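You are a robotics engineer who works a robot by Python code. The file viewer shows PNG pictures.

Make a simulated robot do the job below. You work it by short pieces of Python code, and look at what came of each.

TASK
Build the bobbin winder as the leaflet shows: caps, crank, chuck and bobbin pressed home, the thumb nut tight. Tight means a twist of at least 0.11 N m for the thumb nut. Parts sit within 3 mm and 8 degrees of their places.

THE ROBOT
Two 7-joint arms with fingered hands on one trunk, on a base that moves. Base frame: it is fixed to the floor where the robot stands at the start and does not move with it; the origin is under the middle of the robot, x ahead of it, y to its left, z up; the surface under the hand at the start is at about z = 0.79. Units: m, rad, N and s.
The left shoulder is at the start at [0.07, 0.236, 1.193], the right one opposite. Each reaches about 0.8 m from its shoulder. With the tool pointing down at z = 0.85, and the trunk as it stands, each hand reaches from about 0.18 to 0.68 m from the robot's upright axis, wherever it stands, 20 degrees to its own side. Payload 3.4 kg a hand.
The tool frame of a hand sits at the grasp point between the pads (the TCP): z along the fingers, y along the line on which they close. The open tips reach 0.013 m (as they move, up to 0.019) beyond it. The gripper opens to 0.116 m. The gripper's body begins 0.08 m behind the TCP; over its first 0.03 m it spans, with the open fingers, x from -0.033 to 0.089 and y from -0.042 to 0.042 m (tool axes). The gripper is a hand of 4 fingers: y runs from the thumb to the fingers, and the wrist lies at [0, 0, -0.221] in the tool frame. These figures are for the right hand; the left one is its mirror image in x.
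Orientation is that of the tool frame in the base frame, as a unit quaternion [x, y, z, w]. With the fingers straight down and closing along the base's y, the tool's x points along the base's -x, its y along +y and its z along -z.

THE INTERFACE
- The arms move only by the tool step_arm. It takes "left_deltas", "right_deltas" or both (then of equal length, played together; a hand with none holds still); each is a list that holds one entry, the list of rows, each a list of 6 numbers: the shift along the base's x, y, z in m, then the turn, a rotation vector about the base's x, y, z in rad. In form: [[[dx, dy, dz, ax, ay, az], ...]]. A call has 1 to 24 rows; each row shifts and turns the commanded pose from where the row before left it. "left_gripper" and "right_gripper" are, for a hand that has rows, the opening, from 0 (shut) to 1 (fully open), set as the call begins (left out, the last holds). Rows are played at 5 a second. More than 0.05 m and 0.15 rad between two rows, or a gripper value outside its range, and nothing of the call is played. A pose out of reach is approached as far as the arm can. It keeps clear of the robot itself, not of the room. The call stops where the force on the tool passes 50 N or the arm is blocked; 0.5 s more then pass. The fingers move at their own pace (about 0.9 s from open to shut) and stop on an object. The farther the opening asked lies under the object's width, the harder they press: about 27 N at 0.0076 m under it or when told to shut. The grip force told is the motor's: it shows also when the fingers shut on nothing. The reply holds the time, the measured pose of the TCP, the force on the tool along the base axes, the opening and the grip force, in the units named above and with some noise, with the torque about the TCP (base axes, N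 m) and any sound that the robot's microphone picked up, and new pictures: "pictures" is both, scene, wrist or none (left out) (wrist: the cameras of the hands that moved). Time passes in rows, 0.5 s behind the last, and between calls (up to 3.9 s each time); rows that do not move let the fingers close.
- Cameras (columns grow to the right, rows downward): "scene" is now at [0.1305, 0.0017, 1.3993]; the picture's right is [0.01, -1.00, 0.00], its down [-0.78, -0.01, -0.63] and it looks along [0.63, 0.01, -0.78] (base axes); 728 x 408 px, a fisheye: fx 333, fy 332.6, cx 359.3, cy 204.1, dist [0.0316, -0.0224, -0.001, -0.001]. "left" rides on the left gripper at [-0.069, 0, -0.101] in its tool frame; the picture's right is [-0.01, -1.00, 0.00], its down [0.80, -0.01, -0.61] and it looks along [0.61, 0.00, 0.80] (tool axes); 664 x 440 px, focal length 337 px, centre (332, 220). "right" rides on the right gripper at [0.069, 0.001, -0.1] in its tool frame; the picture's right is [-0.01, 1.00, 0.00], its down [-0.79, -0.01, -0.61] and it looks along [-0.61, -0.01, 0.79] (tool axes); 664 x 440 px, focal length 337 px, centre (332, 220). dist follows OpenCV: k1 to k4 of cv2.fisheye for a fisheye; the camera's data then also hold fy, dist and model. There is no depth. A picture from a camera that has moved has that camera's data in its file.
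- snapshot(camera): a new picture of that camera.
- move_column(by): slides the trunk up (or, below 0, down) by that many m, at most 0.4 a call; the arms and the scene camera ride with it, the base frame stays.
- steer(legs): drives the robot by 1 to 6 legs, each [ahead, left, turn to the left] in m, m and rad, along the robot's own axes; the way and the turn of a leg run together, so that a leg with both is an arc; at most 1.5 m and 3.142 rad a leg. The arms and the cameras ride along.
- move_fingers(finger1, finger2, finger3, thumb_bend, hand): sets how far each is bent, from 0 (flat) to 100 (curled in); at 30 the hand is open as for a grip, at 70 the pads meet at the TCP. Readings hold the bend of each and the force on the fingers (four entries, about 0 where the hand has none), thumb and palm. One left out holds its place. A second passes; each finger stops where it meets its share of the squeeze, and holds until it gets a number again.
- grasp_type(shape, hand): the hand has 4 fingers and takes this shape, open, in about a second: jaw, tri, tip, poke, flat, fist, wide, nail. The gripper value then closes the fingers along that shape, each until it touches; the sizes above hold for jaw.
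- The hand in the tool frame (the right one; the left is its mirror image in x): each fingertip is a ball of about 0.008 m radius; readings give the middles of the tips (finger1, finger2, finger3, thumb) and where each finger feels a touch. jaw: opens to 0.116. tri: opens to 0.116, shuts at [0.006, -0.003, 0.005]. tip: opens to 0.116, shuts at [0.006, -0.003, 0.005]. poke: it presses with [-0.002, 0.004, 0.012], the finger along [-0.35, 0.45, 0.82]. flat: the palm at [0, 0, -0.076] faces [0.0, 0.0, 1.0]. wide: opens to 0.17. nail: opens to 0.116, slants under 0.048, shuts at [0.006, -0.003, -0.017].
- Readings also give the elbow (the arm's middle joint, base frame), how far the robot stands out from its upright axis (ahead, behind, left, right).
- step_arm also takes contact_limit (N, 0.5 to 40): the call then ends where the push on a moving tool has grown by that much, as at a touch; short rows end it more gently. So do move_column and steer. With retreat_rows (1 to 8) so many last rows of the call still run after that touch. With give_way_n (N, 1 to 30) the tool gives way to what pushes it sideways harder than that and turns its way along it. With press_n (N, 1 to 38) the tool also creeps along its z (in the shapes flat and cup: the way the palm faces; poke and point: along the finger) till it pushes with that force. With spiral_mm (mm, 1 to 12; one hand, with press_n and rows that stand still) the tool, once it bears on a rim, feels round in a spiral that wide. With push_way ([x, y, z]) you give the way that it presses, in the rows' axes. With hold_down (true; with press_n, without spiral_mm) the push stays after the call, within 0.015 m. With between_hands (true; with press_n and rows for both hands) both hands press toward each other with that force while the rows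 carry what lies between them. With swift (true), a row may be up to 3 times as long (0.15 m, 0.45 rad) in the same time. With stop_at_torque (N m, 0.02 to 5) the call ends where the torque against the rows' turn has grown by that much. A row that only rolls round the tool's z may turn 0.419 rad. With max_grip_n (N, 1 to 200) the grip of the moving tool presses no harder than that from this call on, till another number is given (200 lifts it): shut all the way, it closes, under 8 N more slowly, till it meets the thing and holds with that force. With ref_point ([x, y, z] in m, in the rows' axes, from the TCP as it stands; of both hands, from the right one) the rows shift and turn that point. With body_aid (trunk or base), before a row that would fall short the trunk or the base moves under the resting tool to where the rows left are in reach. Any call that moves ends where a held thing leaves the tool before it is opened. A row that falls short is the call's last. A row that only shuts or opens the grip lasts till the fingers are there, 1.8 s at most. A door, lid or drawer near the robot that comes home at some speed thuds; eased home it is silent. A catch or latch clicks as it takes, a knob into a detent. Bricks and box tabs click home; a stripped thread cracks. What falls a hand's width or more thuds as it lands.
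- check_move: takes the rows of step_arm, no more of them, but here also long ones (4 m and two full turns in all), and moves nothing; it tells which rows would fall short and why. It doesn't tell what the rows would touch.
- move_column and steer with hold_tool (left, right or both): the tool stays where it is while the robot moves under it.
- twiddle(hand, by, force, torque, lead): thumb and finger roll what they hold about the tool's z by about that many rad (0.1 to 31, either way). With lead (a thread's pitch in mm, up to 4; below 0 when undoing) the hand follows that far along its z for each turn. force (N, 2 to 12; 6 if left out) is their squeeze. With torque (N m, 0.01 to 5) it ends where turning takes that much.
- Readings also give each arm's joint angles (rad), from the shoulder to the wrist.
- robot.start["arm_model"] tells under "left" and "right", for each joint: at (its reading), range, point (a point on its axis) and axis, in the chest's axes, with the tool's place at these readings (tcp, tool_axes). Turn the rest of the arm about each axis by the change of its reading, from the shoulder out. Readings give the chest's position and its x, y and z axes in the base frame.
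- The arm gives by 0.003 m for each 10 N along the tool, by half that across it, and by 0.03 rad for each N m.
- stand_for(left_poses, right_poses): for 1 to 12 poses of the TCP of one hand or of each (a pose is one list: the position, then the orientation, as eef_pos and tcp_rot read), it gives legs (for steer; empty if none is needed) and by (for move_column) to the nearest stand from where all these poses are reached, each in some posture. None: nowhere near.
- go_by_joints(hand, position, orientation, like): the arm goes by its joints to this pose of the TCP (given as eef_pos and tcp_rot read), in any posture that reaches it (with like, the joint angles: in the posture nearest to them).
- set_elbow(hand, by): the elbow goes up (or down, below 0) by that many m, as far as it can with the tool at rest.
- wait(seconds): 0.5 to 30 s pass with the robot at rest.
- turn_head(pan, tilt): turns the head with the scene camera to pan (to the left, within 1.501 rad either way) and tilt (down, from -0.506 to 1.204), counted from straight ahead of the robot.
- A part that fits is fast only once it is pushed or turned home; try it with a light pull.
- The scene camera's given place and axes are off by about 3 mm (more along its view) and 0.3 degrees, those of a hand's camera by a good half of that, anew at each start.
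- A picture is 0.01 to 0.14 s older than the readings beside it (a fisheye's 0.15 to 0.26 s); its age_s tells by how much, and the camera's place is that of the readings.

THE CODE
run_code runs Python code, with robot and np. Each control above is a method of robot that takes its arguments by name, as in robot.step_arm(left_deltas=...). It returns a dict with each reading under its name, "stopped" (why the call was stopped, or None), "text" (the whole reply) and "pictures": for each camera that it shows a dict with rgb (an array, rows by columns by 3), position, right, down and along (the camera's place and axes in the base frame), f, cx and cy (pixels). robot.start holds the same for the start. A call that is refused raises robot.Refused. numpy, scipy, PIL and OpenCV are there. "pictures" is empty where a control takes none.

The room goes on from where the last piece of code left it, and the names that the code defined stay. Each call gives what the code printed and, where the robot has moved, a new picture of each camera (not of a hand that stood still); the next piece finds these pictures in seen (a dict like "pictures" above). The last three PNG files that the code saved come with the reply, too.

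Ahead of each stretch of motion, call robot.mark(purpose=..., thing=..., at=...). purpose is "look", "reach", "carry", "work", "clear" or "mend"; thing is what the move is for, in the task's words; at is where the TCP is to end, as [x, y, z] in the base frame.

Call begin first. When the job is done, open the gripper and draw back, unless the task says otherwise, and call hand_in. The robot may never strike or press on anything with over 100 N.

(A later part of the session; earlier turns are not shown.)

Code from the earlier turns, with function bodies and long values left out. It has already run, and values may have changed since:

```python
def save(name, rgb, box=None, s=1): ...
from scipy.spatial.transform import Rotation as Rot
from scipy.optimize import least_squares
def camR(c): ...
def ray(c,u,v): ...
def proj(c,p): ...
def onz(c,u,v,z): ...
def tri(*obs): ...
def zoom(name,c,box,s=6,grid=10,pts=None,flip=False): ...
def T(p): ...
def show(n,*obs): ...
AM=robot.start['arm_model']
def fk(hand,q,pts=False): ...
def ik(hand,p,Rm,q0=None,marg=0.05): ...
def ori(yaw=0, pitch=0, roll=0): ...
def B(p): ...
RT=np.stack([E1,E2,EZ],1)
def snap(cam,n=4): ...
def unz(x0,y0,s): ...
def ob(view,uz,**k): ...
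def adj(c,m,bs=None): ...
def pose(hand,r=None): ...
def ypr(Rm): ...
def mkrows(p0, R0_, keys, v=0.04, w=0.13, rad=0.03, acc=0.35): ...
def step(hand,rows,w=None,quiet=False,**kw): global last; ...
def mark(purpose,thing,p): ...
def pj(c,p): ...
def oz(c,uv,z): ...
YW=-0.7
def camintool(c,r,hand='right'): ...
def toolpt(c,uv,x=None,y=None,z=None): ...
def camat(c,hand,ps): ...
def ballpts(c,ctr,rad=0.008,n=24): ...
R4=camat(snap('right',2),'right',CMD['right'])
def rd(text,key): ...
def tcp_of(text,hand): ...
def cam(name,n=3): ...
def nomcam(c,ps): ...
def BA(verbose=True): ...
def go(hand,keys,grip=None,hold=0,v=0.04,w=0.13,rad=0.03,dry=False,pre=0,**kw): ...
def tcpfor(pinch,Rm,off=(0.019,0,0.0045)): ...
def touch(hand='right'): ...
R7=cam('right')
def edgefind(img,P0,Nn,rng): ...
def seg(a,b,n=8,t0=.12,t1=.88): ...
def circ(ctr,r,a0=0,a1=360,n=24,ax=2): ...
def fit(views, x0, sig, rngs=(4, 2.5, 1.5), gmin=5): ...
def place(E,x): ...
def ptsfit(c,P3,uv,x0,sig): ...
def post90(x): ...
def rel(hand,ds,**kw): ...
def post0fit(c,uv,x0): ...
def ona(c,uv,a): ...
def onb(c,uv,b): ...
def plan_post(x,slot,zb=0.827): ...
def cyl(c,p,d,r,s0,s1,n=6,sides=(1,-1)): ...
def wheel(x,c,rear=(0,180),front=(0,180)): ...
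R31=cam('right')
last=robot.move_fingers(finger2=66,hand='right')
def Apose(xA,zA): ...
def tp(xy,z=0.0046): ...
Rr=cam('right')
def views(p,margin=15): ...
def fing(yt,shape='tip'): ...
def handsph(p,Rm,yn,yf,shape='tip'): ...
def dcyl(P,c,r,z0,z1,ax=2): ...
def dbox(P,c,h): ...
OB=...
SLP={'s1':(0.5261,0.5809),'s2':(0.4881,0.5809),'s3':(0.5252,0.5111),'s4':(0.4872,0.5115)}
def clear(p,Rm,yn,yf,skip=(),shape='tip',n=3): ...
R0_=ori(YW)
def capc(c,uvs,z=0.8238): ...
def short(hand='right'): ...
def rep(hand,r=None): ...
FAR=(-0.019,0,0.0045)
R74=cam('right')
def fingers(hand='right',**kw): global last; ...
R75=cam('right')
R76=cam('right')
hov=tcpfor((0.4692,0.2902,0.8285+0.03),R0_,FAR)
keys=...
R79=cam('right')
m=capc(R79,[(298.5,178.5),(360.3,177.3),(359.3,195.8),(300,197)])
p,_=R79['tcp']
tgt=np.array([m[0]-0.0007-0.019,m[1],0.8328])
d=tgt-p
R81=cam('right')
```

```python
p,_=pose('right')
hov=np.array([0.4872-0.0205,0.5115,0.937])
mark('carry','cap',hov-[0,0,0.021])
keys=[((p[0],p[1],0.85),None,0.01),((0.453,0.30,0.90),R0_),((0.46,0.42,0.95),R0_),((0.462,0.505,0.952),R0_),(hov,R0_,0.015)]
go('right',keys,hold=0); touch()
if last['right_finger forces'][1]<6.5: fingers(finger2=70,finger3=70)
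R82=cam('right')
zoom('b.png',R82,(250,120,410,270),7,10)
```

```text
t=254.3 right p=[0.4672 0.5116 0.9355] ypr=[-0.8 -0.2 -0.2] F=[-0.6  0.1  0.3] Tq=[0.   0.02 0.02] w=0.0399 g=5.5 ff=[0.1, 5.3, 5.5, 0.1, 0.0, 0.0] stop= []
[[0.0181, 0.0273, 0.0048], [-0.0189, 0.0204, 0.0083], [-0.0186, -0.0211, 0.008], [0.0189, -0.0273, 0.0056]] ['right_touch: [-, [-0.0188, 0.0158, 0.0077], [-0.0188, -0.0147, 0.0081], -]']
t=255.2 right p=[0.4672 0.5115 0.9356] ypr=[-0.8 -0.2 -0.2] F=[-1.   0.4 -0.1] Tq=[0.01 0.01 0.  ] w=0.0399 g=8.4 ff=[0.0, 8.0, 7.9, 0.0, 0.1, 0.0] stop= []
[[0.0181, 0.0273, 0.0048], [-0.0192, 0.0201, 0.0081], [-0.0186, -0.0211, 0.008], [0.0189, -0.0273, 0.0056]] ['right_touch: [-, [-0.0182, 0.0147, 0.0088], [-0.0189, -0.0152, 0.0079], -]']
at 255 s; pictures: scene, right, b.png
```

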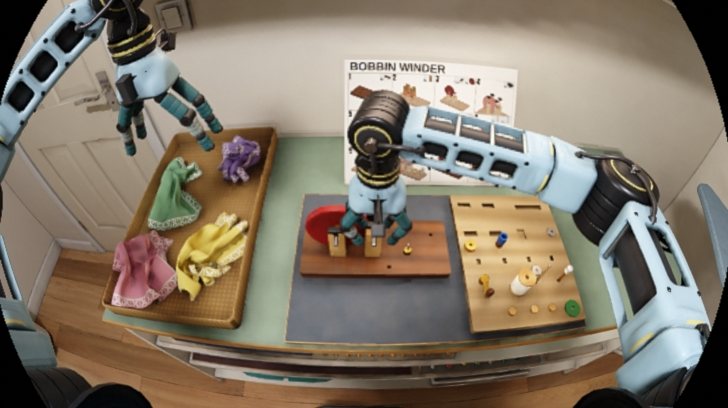

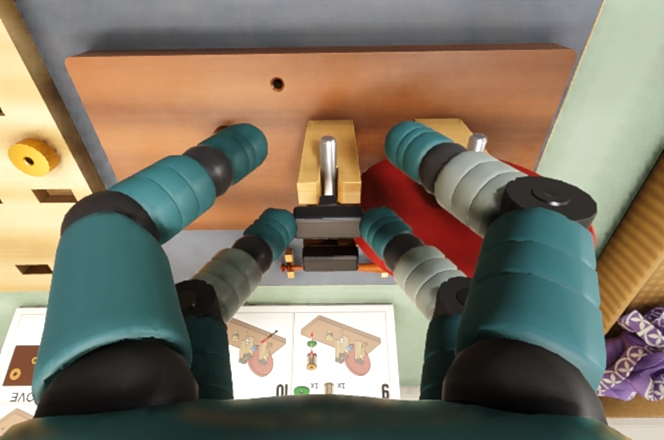

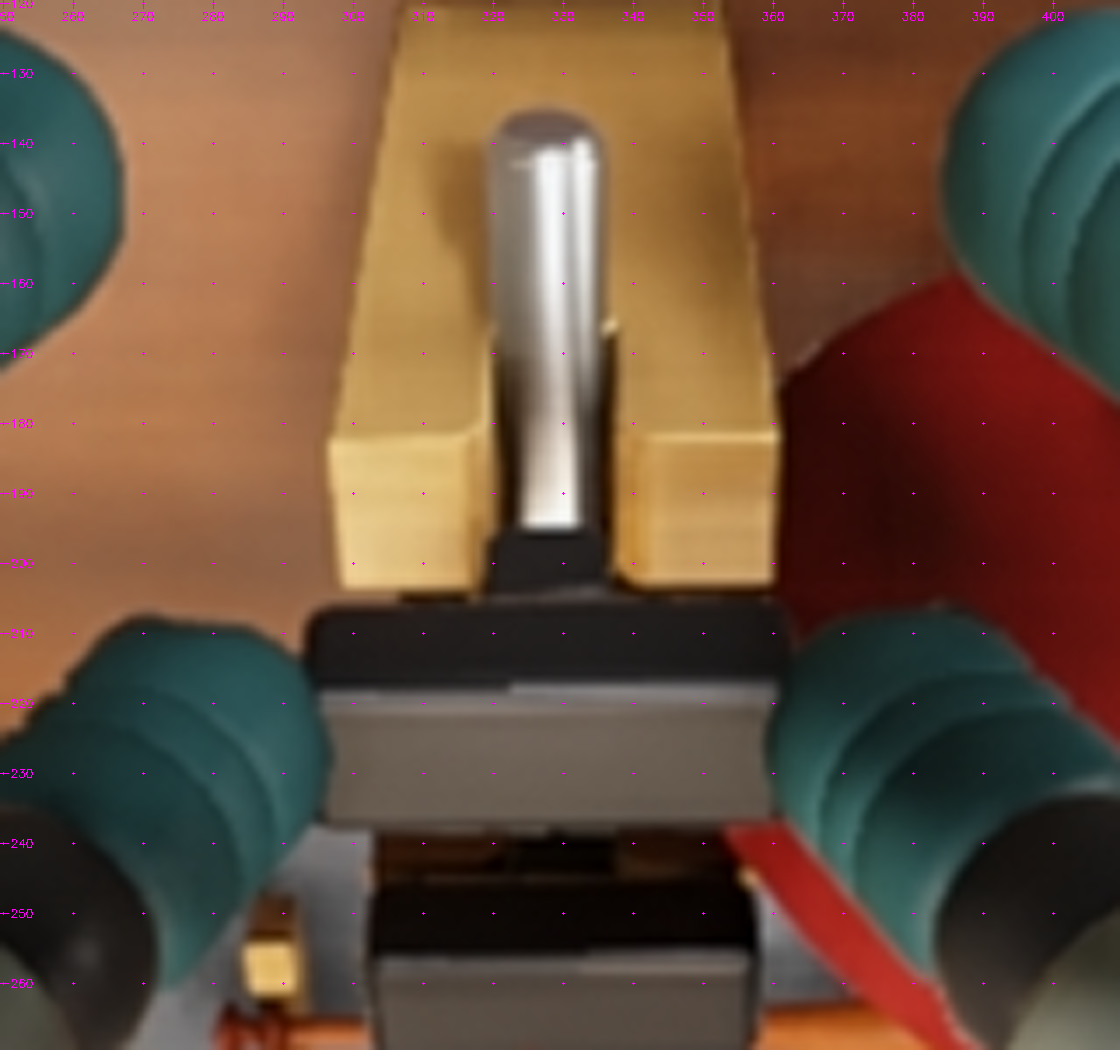

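```python
c=R82; p,Rm=c['tcp']; print(p)
Q=np.array([Rm.T@(oz(c,uv,0.899)-p) for uv in [(296.5,182.3),(361,181.3),(298.5,203.8),(360,203)]]); print(Q, Q.mean(0))
tg=toolpt(c,(327.7,195),z=0.0254); print('tongue',tg, 'axle end',oz(c,(327.5,138.5),0.8885))
dx=Q[:,0].mean()-(tg[0]-0.005); dy=Q[:,1].mean()-tg[1]; print(dx,dy)
mark('work','cap',(p[0]-dx,p[1]+dy,0.916))
if abs(dx)<0.003 and abs(dy)<0.003:
    rel('right',[[-dx/2*0.7,dy/2,-0.003]]*2+[[0,0,-0.003]]*3+[[0,0,-0.002]]*7,contact_limit=6)
    touch()
R83=cam('right'); zoom('b.png',R83,(250,120,410,270),7,10)
```

```text
[0.4672 0.5115 0.9356]
[[-0.0144 -0.0151  0.0366]
 [-0.0142  0.015   0.0365]
 [-0.0266 -0.015   0.0365]
 [-0.0265  0.015   0.0365]] [-0.0204 -0.      0.0365]
tongue [-0.0144 -0.0004  0.0254] axle end [0.4645 0.5111 0.8885]
-0.0010447001030350102 0.0003868214406400829
t=257.7 right p=[0.4675 0.511  0.9179] ypr=[-0.8 -0.1 -0.1] F=[-0.1  0.6  1.9] Tq=[ 0.02 -0.03  0.02] w=0.0399 g=9.0 ff=[0.0, 9.1, 8.8, 0.0, 0.0, 0.1] stop=stopped in row 10 (right hand): the force on the tool changed by as much as was asked; the ['heard: snap']
[[0.0181, 0.0273, 0.0048], [-0.0192, 0.0201, 0.0081], [-0.0186, -0.0211, 0.008], [0.0189, -0.0273, 0.0056]] ['right_touch: [-, [-0.0185, 0.0148, 0.0077], [-0.0189, -0.0147, 0.0084], -]']
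at 258 s; pictures: scene, right, b.png
```

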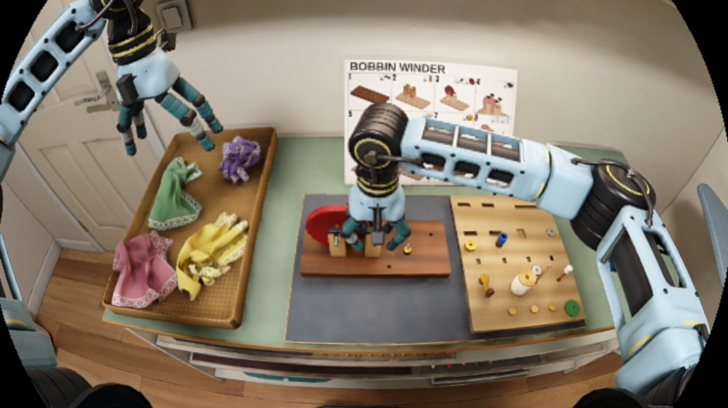

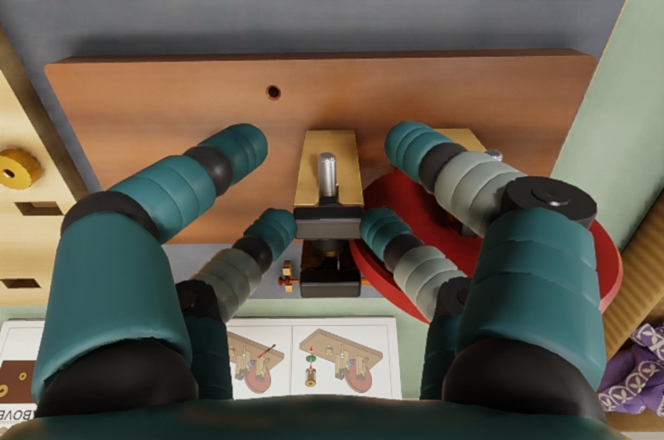

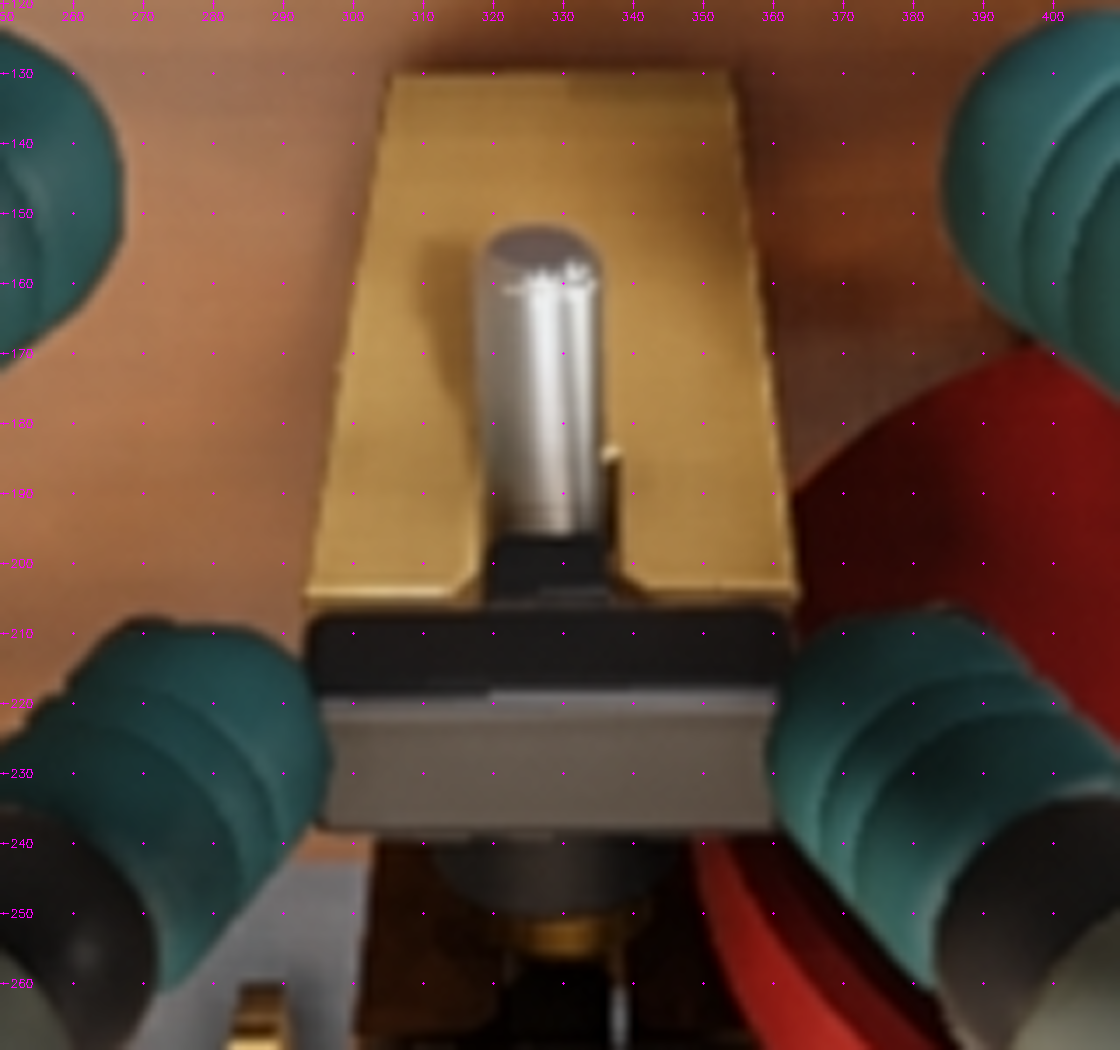

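```python
for v in views((0.405,0.292,0.835)): print(v)
zoom('a.png',R76,(440,0,640,160),6,10)
zoom('b.png',R81,(260,0,400,170),6,10)
print({k:(np.round(v['range'],2).tolist()) for k,v in robot.start['arm_model']['right'].items() if isinstance(v,dict)} if isinstance(robot.start['arm_model']['right'],dict) else robot.start['arm_model']['right'])
print(robot.start['arm_model']['right'])
```

```text
('R2', [573, 98], 0.24, [0.538, 0.229, 1.025])
('R3', [612, 128], 0.208, [0.534, 0.228, 0.985])
('R4', [612, 128], 0.208, [0.534, 0.228, 0.985])
('R5', [564, 104], 0.238, [0.533, 0.226, 1.024])
('R7', [600, 69], 0.223, [0.536, 0.247, 1.01])
('R27', [539, 310], 0.244, [0.526, 0.117, 0.953])
('R28', [562, 357], 0.231, [0.526, 0.117, 0.925])
('R29', [562, 360], 0.23, [0.526, 0.117, 0.924])
('R30', [563, 358], 0.229, [0.525, 0.119, 0.925])
('R31', [555, 341], 0.233, [0.525, 0.119, 0.934])
('R32', [555, 341], 0.233, [0.525, 0.119, 0.934])
('R33', [556, 365], 0.231, [0.528, 0.119, 0.927])
('R34', [556, 368], 0.23, [0.527, 0.12, 0.926])
('R35', [546, 352], 0.234, [0.527, 0.119, 0.935])
('R36', [553, 364], 0.232, [0.528, 0.116, 0.924])
('R37', [553, 364], 0.232, [0.527, 0.117, 0.925])
('R38', [549, 358], 0.233, [0.527, 0.116, 0.928])
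('R55', [567, 275], 0.371, [0.609, 0.063, 1.044])
('R56a', [593, 311], 0.35, [0.608, 0.064, 1.005])
('R56', [593, 311], 0.35, [0.609, 0.064, 1.005])
('Rr', [593, 311], 0.35, [0.609, 0.064, 1.005])
('R74', [495, 34], 0.147, [0.384, 0.235, 0.969])
('R75', [557, 65], 0.114, [0.382, 0.233, 0.93])
('R76', [529, 56], 0.126, [0.382, 0.234, 0.944])
('R79', [328, 42], 0.128, [0.384, 0.293, 0.961])
('R80', [331, 65], 0.101, [0.383, 0.292, 0.933])
('R81', [325, 74], 0.099, [0.381, 0.294, 0.931])
{}
{'at': [1.87204, 0.44384, -1.65876, 1.22958, -1.32977, 1.69995, 2.36021], 'range': [[-1.15192, 2.96706], [-0.40143, 2.56563], [-2.56563, 2.56563], [0.03491, 2.51327], [-2.86234, 2.86234], [-2.00713, 2.00713], [-3.00197, 3.00197]], 'point': [[0.0663, -0.1699, 0.0002], [0.0663, -0.2368, 0.0002], [0.137, -0.2721, 0.0223], [0.3144, -0.3285, 0.0754], [0.4012, -0.2804, 0.0952], [0.5453, -0.1351, 0.1226], [0.5455, -0.1351, 0.0676]], 'axis': [[0.0, -1.0, -0.0006], [0.2996, 0.0006, -0.954], [0.8616, -0.4296, 0.2704], [-0.2625, 0.0788, 0.9617], [0.6978, 0.7039, 0.1328], [-0.7099, 0.7043, -0.0032], [0.0051, 0.0006, -1.0]], 'slides': [False, False, False, False, False, False, False], 'tcp': [0.5464, -0.135, -0.0989], 'tool_axes': [[-1.0, 0.0001, -0.0051], [0.0, 1.0, 0.0006], [0.0051, 0.0006, -1.0]]}
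at 258 s; pictures: a.png, b.png
```

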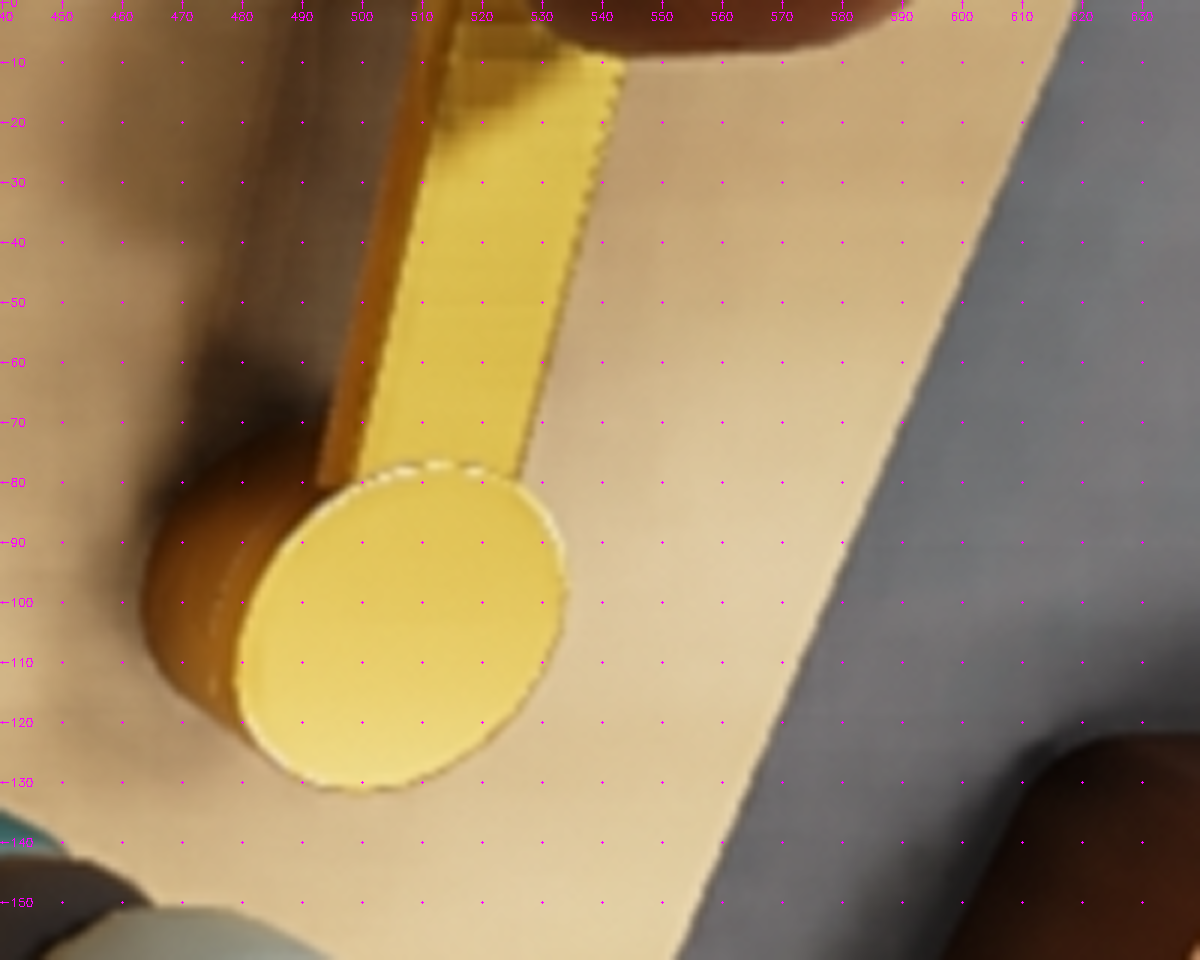

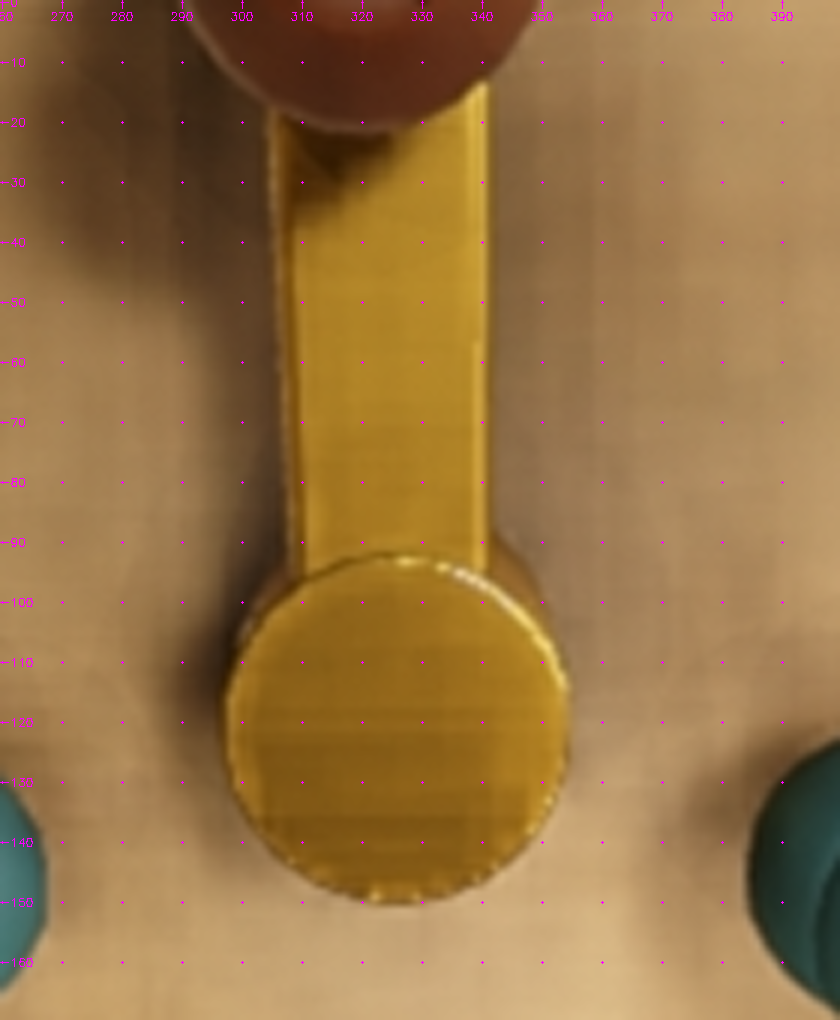

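```python
p,e=tri((R76,506.3,104),(R81,325.8,121),(R79,327.3,87.3),(R74,476,77),(R75,524,115.5)); hubtop=T(p); print(hubtop,e)
for c,uvs in ((R81,[(297.2,121),(354.6,121),(326,91.8),(325.5,150.3)]),(R79,[(303.8,87.5),(350.7,87.5),(327.3,62.3),(327,112.5)])):
    print([oz(c,uv,hubtop[2]).round(4).tolist() for uv in uvs])
print('arm',[oz(R81,uv,hubtop[2]-0.0005).round(4).tolist() for uv in [(304.3,20),(341.3,20),(308,90),(341,90)]])
zoom('a.png',R4,(550,60,664,200),8,10)
zoom('b.png',R7,(540,0,664,140),8,10)
zoom('c.png',R31,(490,290,664,400),6,10)
```

```text
[0.4208 0.2914 0.8294] [[-2.4, -0.7], [-0.4, 1.7], [0.6, -1.1], [0.9, -0.3], [1.1, 0.7]]
[[0.4201, 0.2826, 0.8294], [0.4205, 0.3004, 0.8294], [0.4115, 0.2919, 0.8294], [0.4302, 0.2911, 0.8294]]
[[0.4211, 0.2822, 0.8294], [0.4215, 0.3, 0.8294], [0.4125, 0.2914, 0.8294], [0.4309, 0.2907, 0.8294]]
arm [[0.3931, 0.2868, 0.8289], [0.3933, 0.2965, 0.8289], [0.411, 0.2866, 0.8289], [0.4112, 0.2963, 0.8289]]
at 258 s; pictures: a.png, b.png, c.png
```

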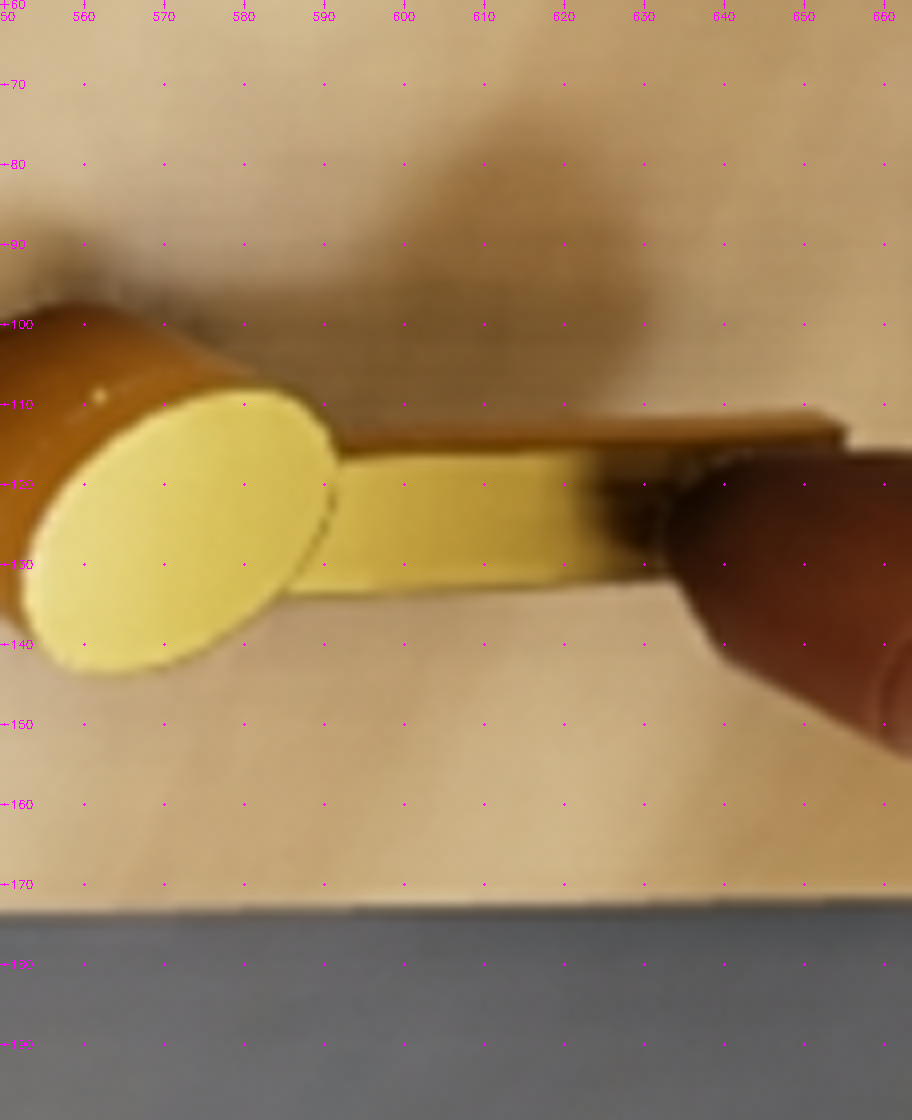

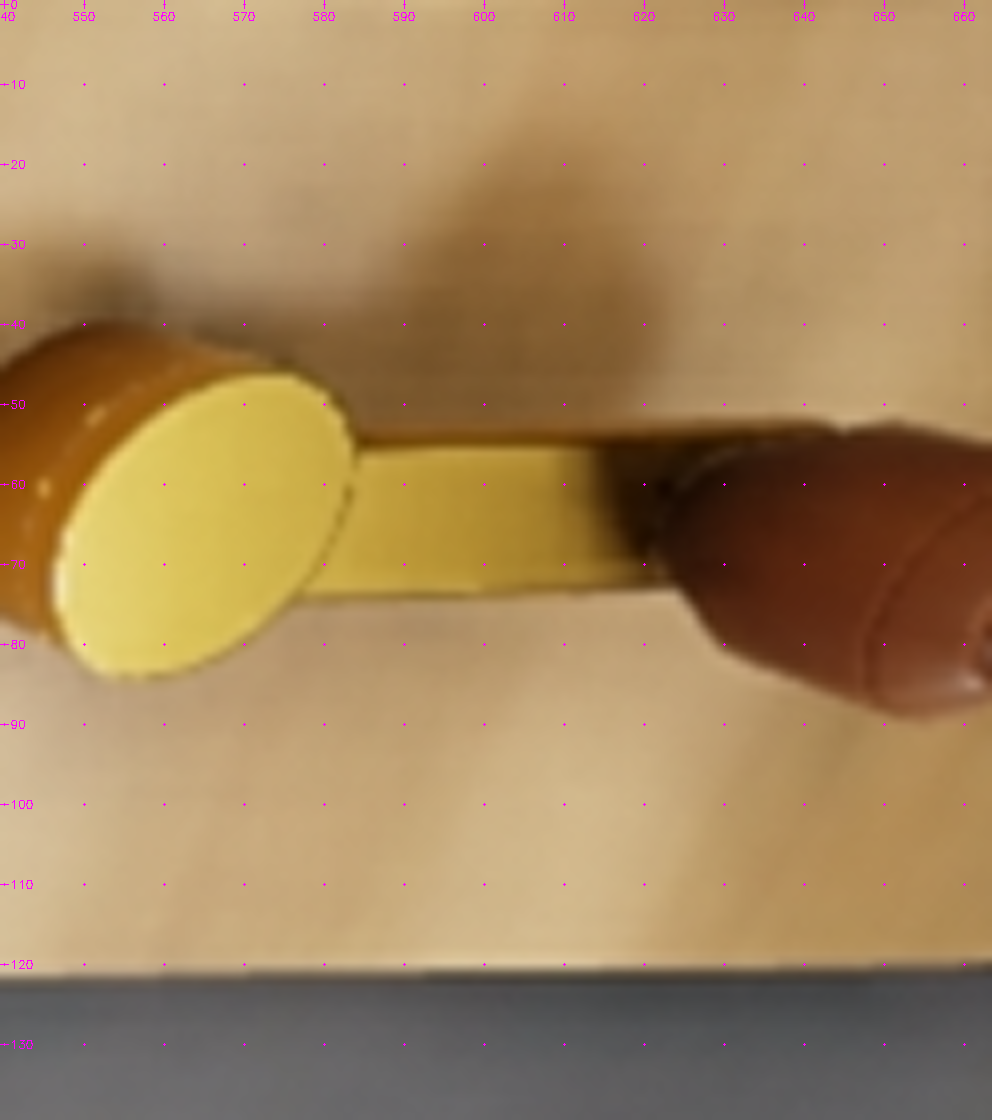

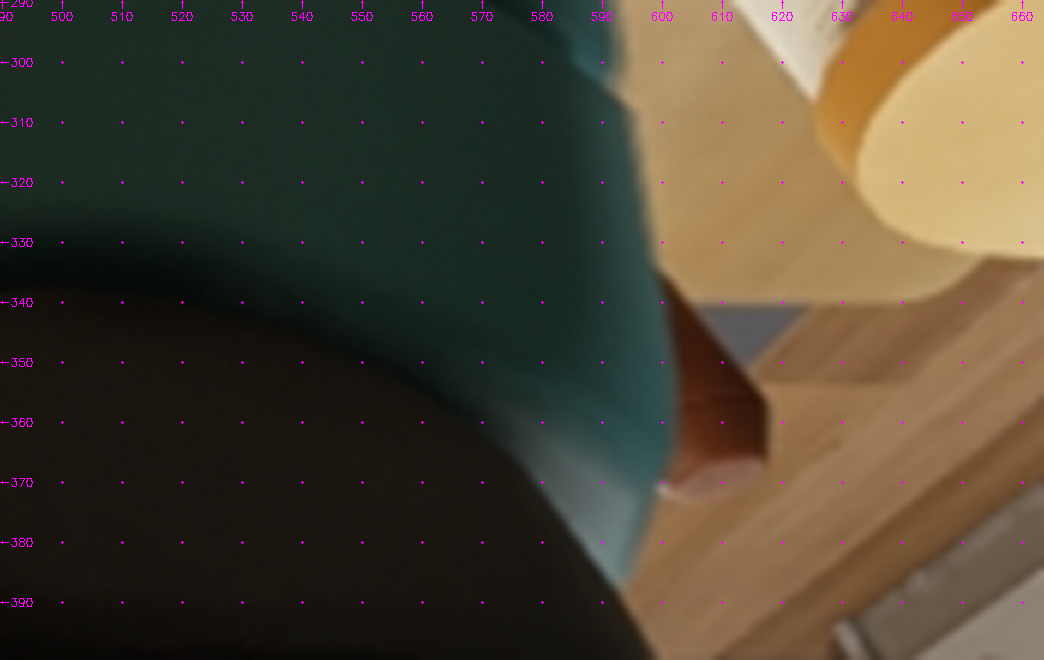

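```python
zoom('a.png',Rr,(560,270,664,350),10,10)
print('knob base',oz(R7,(633,63.5),0.829),oz(R4,(643,124),0.829),'arm end',oz(R4,(655.5,113),0.828))
def chk(hand,poses,start=None):
    p,Rm=start or pose(hand); rows=[]
    for q,Rq in poses:
        rows.append(np.r_[B(np.array(q)-p),B(Rot.from_matrix(Rq@Rm.T).as_rotvec())]); p,Rm=np.array(q),Rq
    t=robot.check_move(**{hand+'_deltas':[np.array(rows).tolist()]})['text']; print('\n'.join(l for l in t.split('\n') if 'fingertips' not in l))
def ikT(p,Rm,q0=None,dz=0,da=0,db=0,hand='right'):
    cp=np.array(last['chest position'])+B([da,db,dz]); CA=np.array(last['chest axes']).T
    q,e,er=ik(hand,CA.T@(B(p)-cp),CA.T@RT@Rm,q0 if q0 is not None else last[hand+'_joint angles'])
    P_=fk(hand,q,True)[2]; el=T(CA@P_[3]+cp)
    return q,round(e,4),round(er,3),el.round(3)
NEAR=(0.019,0,0.0045)
HUB=np.array([0.421,0.2913,0.826]); AX=np.array([0.4695,0.5812,0.8882])
for yaw,off in ((0,FAR),(180,NEAR)):
  for th in (20,30):
    Rp=ori(yaw,-th); Rq=ori(yaw,90-th)
    pp=tcpfor(HUB,Rp,off); pq=tcpfor(AX,Rq,off)
    print('yaw',yaw,th,pp,pq)
    q0=np.array(last['right_joint angles']); q0[6]+= 0 if yaw==0 else -3.0
    a=ikT(pp,Rp,q0); print(a); print(ikT(pq,Rq,a[0])); print(ikT(pq-[0.035,0,0],Rq,a[0]))
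    pre=[((0.46,0.40,0.96),ori(yaw/2,-th/2))]
    chk('right',pre+[(pp+[0,0,0.06],Rp),(pp,Rp),(pp+[0,0,0.06],Rp),((0.42,0.45,0.92),ori(yaw,45-th)),(pq-[0.035,0,0],Rq),(pq,Rq)])
```

```text
knob base [0.3852 0.2915 0.829 ] [0.3857 0.2931 0.829 ] arm end [0.3817 0.2882 0.828 ]
yaw 0 20 [0.4047 0.2913 0.8367] [0.4588 0.5812 0.8719]
(array([ 1.2006,  0.9162, -1.5682,  1.7102, -1.5877,  1.5606,  2.3553]), np.float64(0.0), np.float64(0.0), array([0.261, 0.097, 1.129]))
(array([ 1.1055,  0.2053, -1.6181,  1.856 , -2.8123,  1.5839,  2.952 ]), np.float64(0.0365), np.float64(0.519), array([0.33 , 0.268, 1.073]))
(array([ 1.078 ,  0.2041, -1.6178,  1.9448, -2.8123,  1.668 ,  2.952 ]), np.float64(0.0405), np.float64(0.554), array([0.326, 0.269, 1.066]))
right hand would fall short: row 6, 7 (row 6: joint 5, 7 at its end (1 is at the shoulder); short by 0.103 m and 0.576 rad; another posture of the arm reaches the last pose; with body_aid the robot looks for a place from which the rows are in reach)
yaw 0 30 [0.4068 0.2913 0.8394] [0.4561 0.5812 0.874 ]
(array([ 1.1795,  0.7992, -1.5365,  1.4984, -1.4911,  1.709 ,  2.2678]), np.float64(0.0), np.float64(0.0), array([0.28 , 0.12 , 1.117]))
(array([ 1.0344,  0.2137, -1.5506,  1.8639, -2.8123,  1.6049,  2.952 ]), np.float64(0.0272), np.float64(0.385), array([0.321, 0.266, 1.058]))
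(array([ 1.0018,  0.2155, -1.5493,  1.9527, -2.8123,  1.6843,  2.952 ]), np.float64(0.0311), np.float64(0.423), array([0.317, 0.266, 1.05 ]))
right hand would fall short: row 6, 7 (row 6: joint 5, 7 at its end (1 is at the shoulder); short by 0.077 m and 0.436 rad; another posture of the arm reaches the last pose; with body_aid the robot looks for a place from which the rows are in reach)
yaw 180 20 [0.4047 0.2913 0.8367] [0.4588 0.5812 0.8719]
(array([ 1.201 ,  0.9159, -1.5688,  1.7097, -1.5875,  1.5604, -0.7865]), np.float64(0.0), np.float64(0.0), array([0.261, 0.097, 1.129]))
(array([ 1.4734, -0.2202, -2.3458,  1.7667, -2.8123,  1.7264,  0.8592]), np.float64(0.0), np.float64(0.0), array([0.346, 0.376, 1.151]))
(array([ 1.4344, -0.2482, -2.3419,  1.828 , -2.8123,  1.833 ,  0.8811]), np.float64(0.0), np.float64(0.0), array([0.342, 0.383, 1.142]))
every row is in reach
yaw 180 30 [0.4068 0.2913 0.8394] [0.4561 0.5812 0.874 ]
(array([ 1.1775,  0.7988, -1.5338,  1.4978, -1.4926,  1.7102, -0.8739]), np.float64(0.0), np.float64(0.0), array([0.28 , 0.121, 1.117]))
(array([ 1.4163, -0.0521, -2.1595,  1.8409, -2.8123,  1.6581,  0.6547]), np.float64(0.0), np.float64(0.0), array([0.353, 0.334, 1.139]))
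(array([ 1.3888, -0.0866, -2.1705,  1.9083, -2.8123,  1.761 ,  0.6984]), np.float64(0.0), np.float64(0.0), array([0.35 , 0.343, 1.132]))
every row is in reach
at 258 s; pictures: scene, a.png
```

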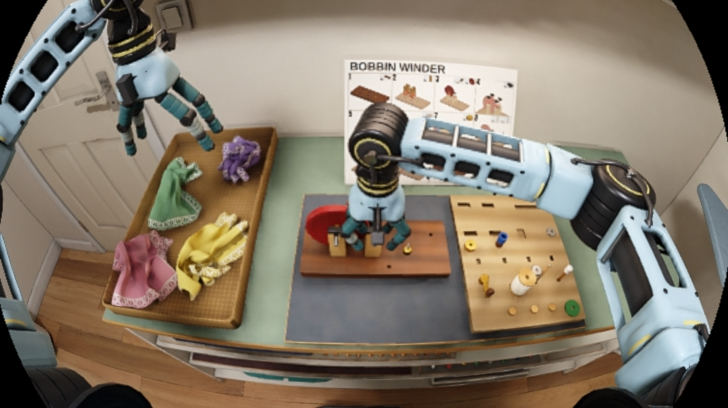

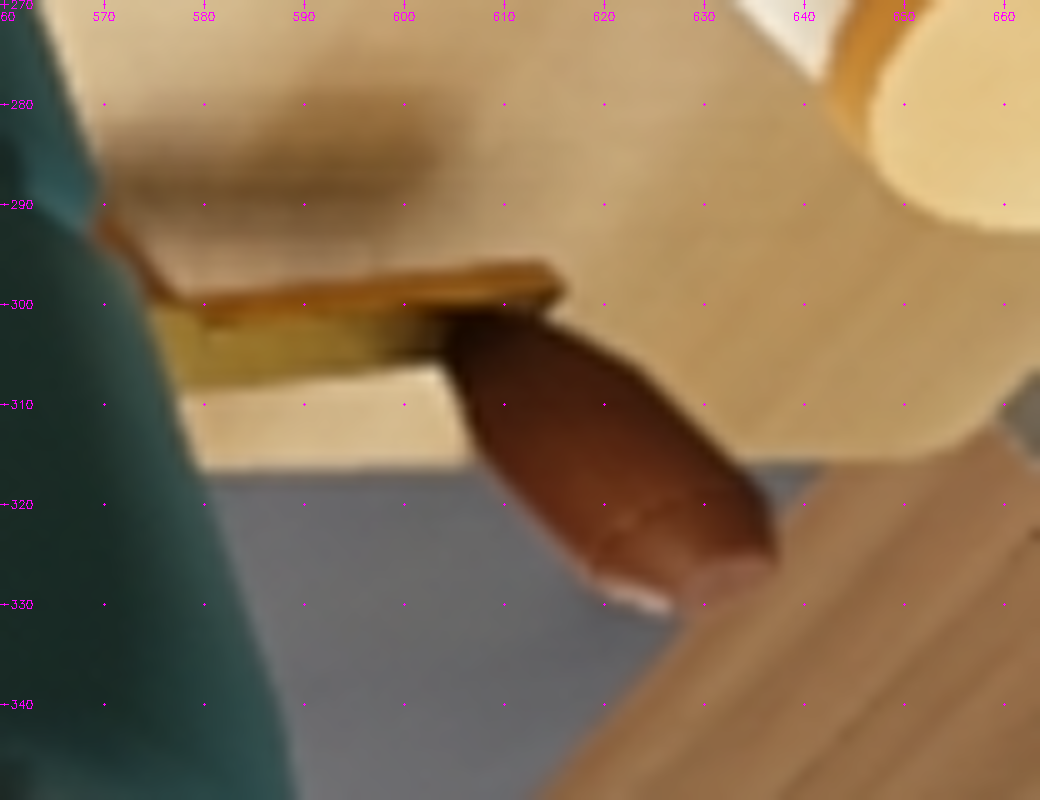

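```python
p,e=tri((Rr,631.5,328),(R31,608,369.5),(R7,669,78)); print('knob top',T(p),e)
print(onb(Rr,(631.5,328),0.2918),onb(R31,(608,369.5),0.2918),onb(Rr,(609,302.5),0.2918))
def swivel(p,Rm,q0,dz=0,da=0,db=0):
    # margins along the self-motion, by elbow height
    m=AM['right']; lo,hi=np.array(m['range']).T
    cp=np.array(last['chest position'])+B([da,db,dz]); CA=np.array(last['chest axes']).T
    pc=CA.T@(B(p)-cp); Rc=CA.T@RT@Rm; out=[]
    for ez in (-0.14,-0.10,-0.06,-0.02):
        def f(q):
            t,A,P_=fk('right',q,True)
            return np.r_[(t-pc)*100,Rot.from_matrix(A@Rc.T).as_rotvec()*20,(P_[3][2]-ez)*10]
        s=least_squares(f,q0); q=s.x
        out.append((ez,np.round(q[[1,2,4,5]],2).tolist(),round(float(np.minimum(q-lo,hi-q).min()),2)))
    return out
q0=np.array([1.4,0,-2.1,1.8,-2.7,1.6,0.6])
for pit in (45,55,60):
  for dz in (0,-0.1,-0.2):
    Rq=ori(180,pit); print(pit,dz,swivel(tcpfor(AX-[0.02,0,0],Rq,NEAR),Rq,q0,dz))
print(last['right_elbow'],last['right_joint angles'])
```

```text
knob top [0.3849 0.2927 0.851 ] [[0.5, 0.3], [0.7, 0.0], [-1.9, 0.1]]
[0.3859 0.2918 0.8513] [0.386  0.2918 0.8514] [0.3872 0.2918 0.827 ]
45 0 [(-0.14, [0.16, -1.72, -2.9, 1.72], -0.04), (-0.1, [0.12, -1.85, -2.75, 1.67], 0.11), (-0.06, [0.06, -1.97, -2.62, 1.6], 0.24), (-0.02, [-0.01, -2.08, -2.49, 1.51], 0.37)]
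45 -0.1 [(-0.14, [0.12, -1.42, -2.87, 1.95], -0.01), (-0.1, [0.14, -1.53, -2.71, 1.9], 0.11), (-0.06, [0.14, -1.64, -2.56, 1.83], 0.18), (-0.02, [0.12, -1.74, -2.44, 1.74], 0.26)]
45 -0.2 [(-0.14, [-0.06, -1.11, -2.95, 2.2], -0.2), (-0.1, [0.02, -1.21, -2.71, 2.15], -0.14), (-0.06, [0.07, -1.3, -2.52, 2.07], -0.06), (-0.02, [0.11, -1.39, -2.37, 1.98], 0.03)]
55 0 [(-0.14, [0.13, -1.85, -3.08, 1.75], -0.22), (-0.1, [0.06, -1.98, -2.91, 1.72], -0.05), (-0.06, [-0.02, -2.1, -2.76, 1.67], 0.1), (-0.02, [-0.12, -2.2, -2.61, 1.6], 0.25)]
55 -0.1 [(-0.14, [0.13, -1.56, -3.06, 1.94], -0.2), (-0.1, [0.13, -1.67, -2.9, 1.91], -0.03), (-0.06, [0.1, -1.77, -2.75, 1.87], 0.12), (-0.02, [0.07, -1.86, -2.61, 1.8], 0.21)]
55 -0.2 [(-0.14, [0.0, -1.25, -3.1, 2.14], -0.23), (-0.1, [0.05, -1.34, -2.89, 2.11], -0.11), (-0.06, [0.08, -1.42, -2.71, 2.06], -0.06), (-0.02, [0.1, -1.51, -2.55, 1.99], 0.01)]
60 0 [(-0.14, [0.1, -1.92, -3.16, 1.77], -0.3), (-0.1, [0.02, -2.05, -2.98, 1.76], -0.12), (-0.06, [-0.07, -2.17, -2.81, 1.72], 0.05), (-0.02, [-0.19, -2.27, -2.64, 1.64], 0.21)]
60 -0.1 [(-0.14, [0.13, -1.63, -3.16, 1.94], -0.3), (-0.1, [0.11, -1.74, -2.99, 1.93], -0.13), (-0.06, [0.08, -1.83, -2.83, 1.89], 0.03), (-0.02, [0.03, -1.92, -2.69, 1.84], 0.17)]
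60 -0.2 [(-0.14, [0.03, -1.32, -3.18, 2.11], -0.32), (-0.1, [0.06, -1.41, -2.98, 2.1], -0.12), (-0.06, [0.08, -1.49, -2.8, 2.06], -0.06), (-0.02, [0.09, -1.57, -2.64, 2.01], 0.0)]
[0.4089, 0.0775, 1.1448] [1.368, 0.351, -1.513, 1.635, -1.763, 1.573, 2.854]
at 258 s; pictures: none, as the robot has not moved
```

```python
OB.pop('cap1'); OB['s4']=(dbox,((*SLP['s4'],0.865),(0.006,0.015,0.044)))
OB['hub']=(dcyl,((0.421,0.2913),0.009,0.81,0.8294)); OB['knob']=(dcyl,((0.386,0.2918),0.007,0.829,0.851)); OB['arm']=(dbox,((0.40,0.2916,0.827),(0.02,0.005,0.002)))
RZ=Rot.from_euler('z',YW,degrees=True).as_matrix()
Rp=RZ@ori(180,-32); Rq=RZ@ori(180,58)
pp=tcpfor(HUB-[0.001,0,0],Rp,NEAR)
print(clear(pp,Rp,0.023,0.023,n=5)); print(clear(tcpfor(AX,Rq,NEAR),Rq,0.023,0.023,n=5))
p,_=pose('right')
mark('clear','cap',(0.46,0.50,0.95))
step('right',np.zeros((1,6)),0.038,max_grip_n=18)
hov=pp+[0,0,0.035]
mark('reach','crank',pp)
keys=[((0.463,p[1]-0.003,0.947),R0_,0.025),((0.445,0.43,0.96),ori(45,-4)),((0.425,0.35,0.95),ori(110,-16)),((hov[0],hov[1]+0.005,0.915),RZ@ori(172,-30)),(hov,Rp,0.02)]
go('right',keys,dry=True,w=0.145)
go('right',keys,grip=0.031,hold=1,w=0.145,pre=0) if False else None
```

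```text
[(3.6, 'spool', 'far+'), (6.3, 'hub', 'near-'), (8.3, 'knob', 'far-'), (10.0, 'arm', 'near-'), (29.4, 'board', 'near-')]
[(7.2, 's2', 'near-'), (11.1, 'waxle', 'near+'), (22.8, 'wheel', 'near-'), (25.7, 's4', 'near+'), (25.9, 'saxle', 'near+')]
t=258.5 right p=[0.4664 0.5097 0.9177] ypr=[-0.8 -0.2 -0.2] F=[-0.5  0.2  0. ] Tq=[ 0.01  0.   -0.02] w=0.0351 g=0.1 ff=[0.0, 0.1, 0.1, 0.0, 0.0, 0.0] stop= []
26 every row is in reach
right fingertips at the last pose, as now bent (base frame): [[0.488, 0.08, 0.89], [0.461, 0.102, 0.907], [0.485, 0.144, 0.905], [0.517, 0.133, 0.887]]
at 258 s; pictures: scene, right
```

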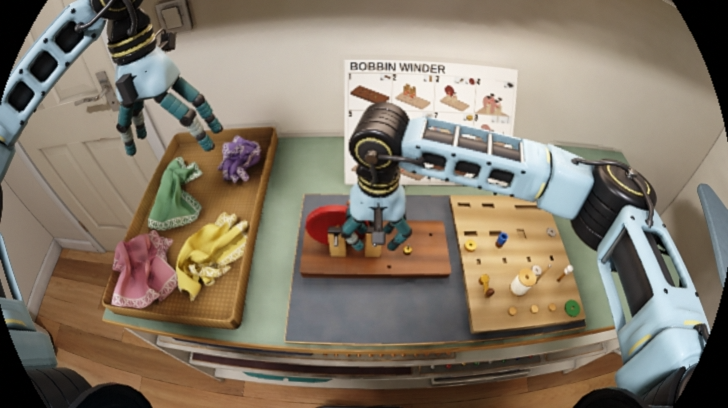

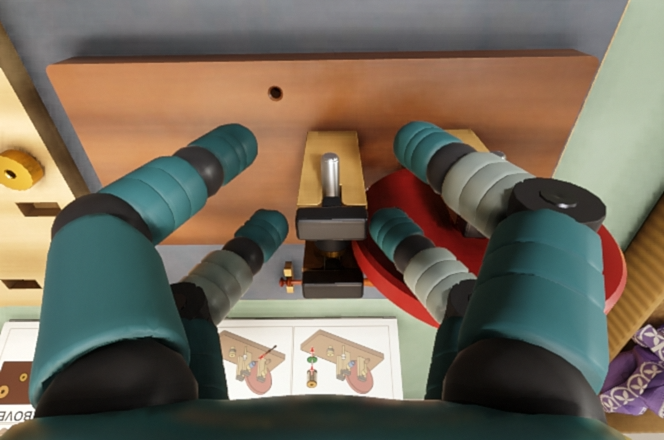

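```python
mark('clear','cap',(0.462,0.50,0.95))
go('right',[((0.463,0.508,0.94),R0_,0.025),((0.458,0.485,0.955),ori(12))],grip=0.038,w=0.145)
mark('reach','crank',pp)
keys=[((0.445,0.42,0.96),ori(55,-5)),((0.425,0.35,0.95),ori(110,-16)),((hov[0],hov[1]+0.005,0.915),RZ@ori(172,-30)),(hov,Rp,0.02)]
go('right',keys,grip=0.028,hold=1,w=0.148)
R84=cam('right'); zoom('b.png',R84,(230,60,430,280),5,10)
```

```text
t=259.9 right p=[0.4586 0.486  0.9533] ypr=[11.7  0.   0.3] F=[0.1 0.1 0.8] Tq=[-0.02  0.   -0.04] w=0.0378 g=0.1 ff=[0.1, 0.0, 0.0, 0.0, 0.0, 0.0] stop= []
t=265.8 right p=[0.4059 0.2909 0.8759] ypr=[178.9 -31.8   0.7] F=[ 0.4  0.2 -0.2] Tq=[0.01 0.04 0.  ] w=0.028 g=0.1 ff=[0.0, 0.0, 0.0, 0.1, 0.0, 0.0] stop= []
at 266 s; pictures: scene, right, b.png
```

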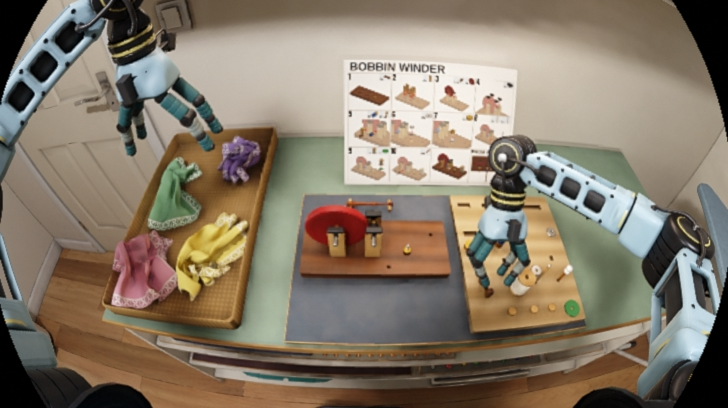

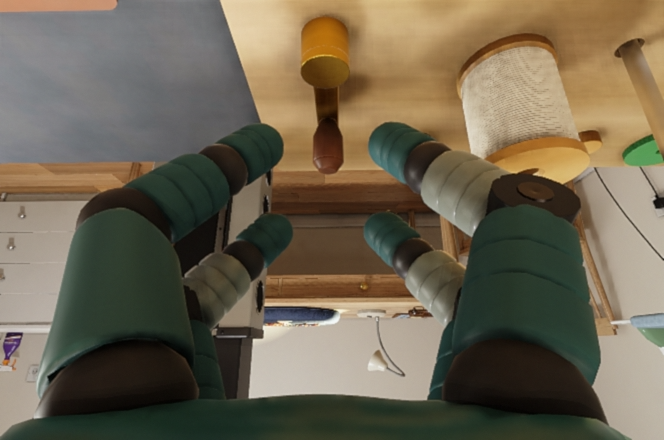

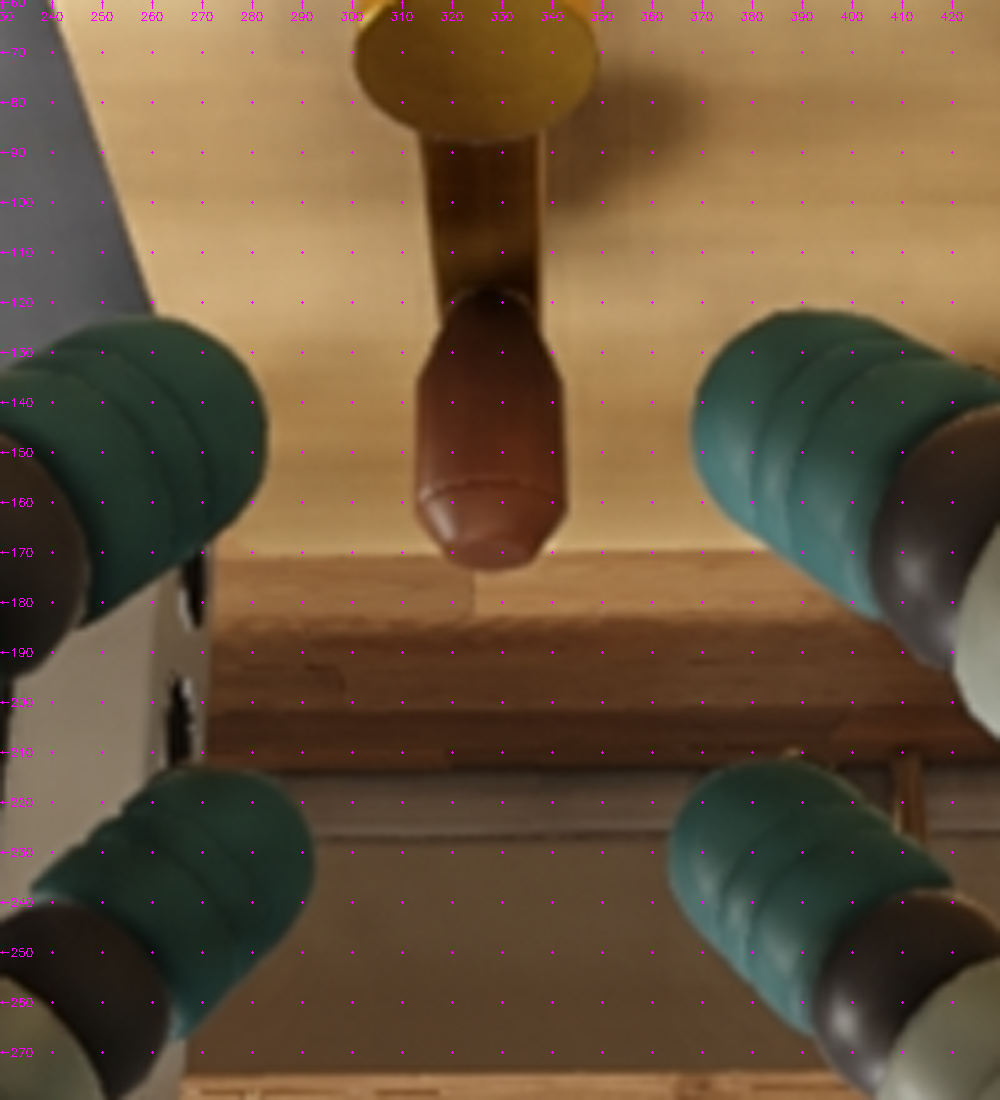

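```python
c=R84; p,Rm=c['tcp']
hub=np.array([0.421,0.2913])
pts=[pj(c,(hub[0]+0.009*np.cos(t),hub[1]+0.009*np.sin(t),z)) for t in np.linspace(0,2*np.pi,13)[:-1] for z in (0.815,0.8294)]+[pj(c,(0.386,0.2918,0.851)),pj(c,(0.386,0.2918,0.829))]
zoom('b.png',c,(280,0,380,180),6,10,pts=pts)
print(oz(c,(324.8,71.7),0.8294),oz(c,(328,168),0.851))
```

```text
[0.4182 0.2914 0.8294] [0.3849 0.2915 0.851 ]
at 266 s; pictures: b.png
```

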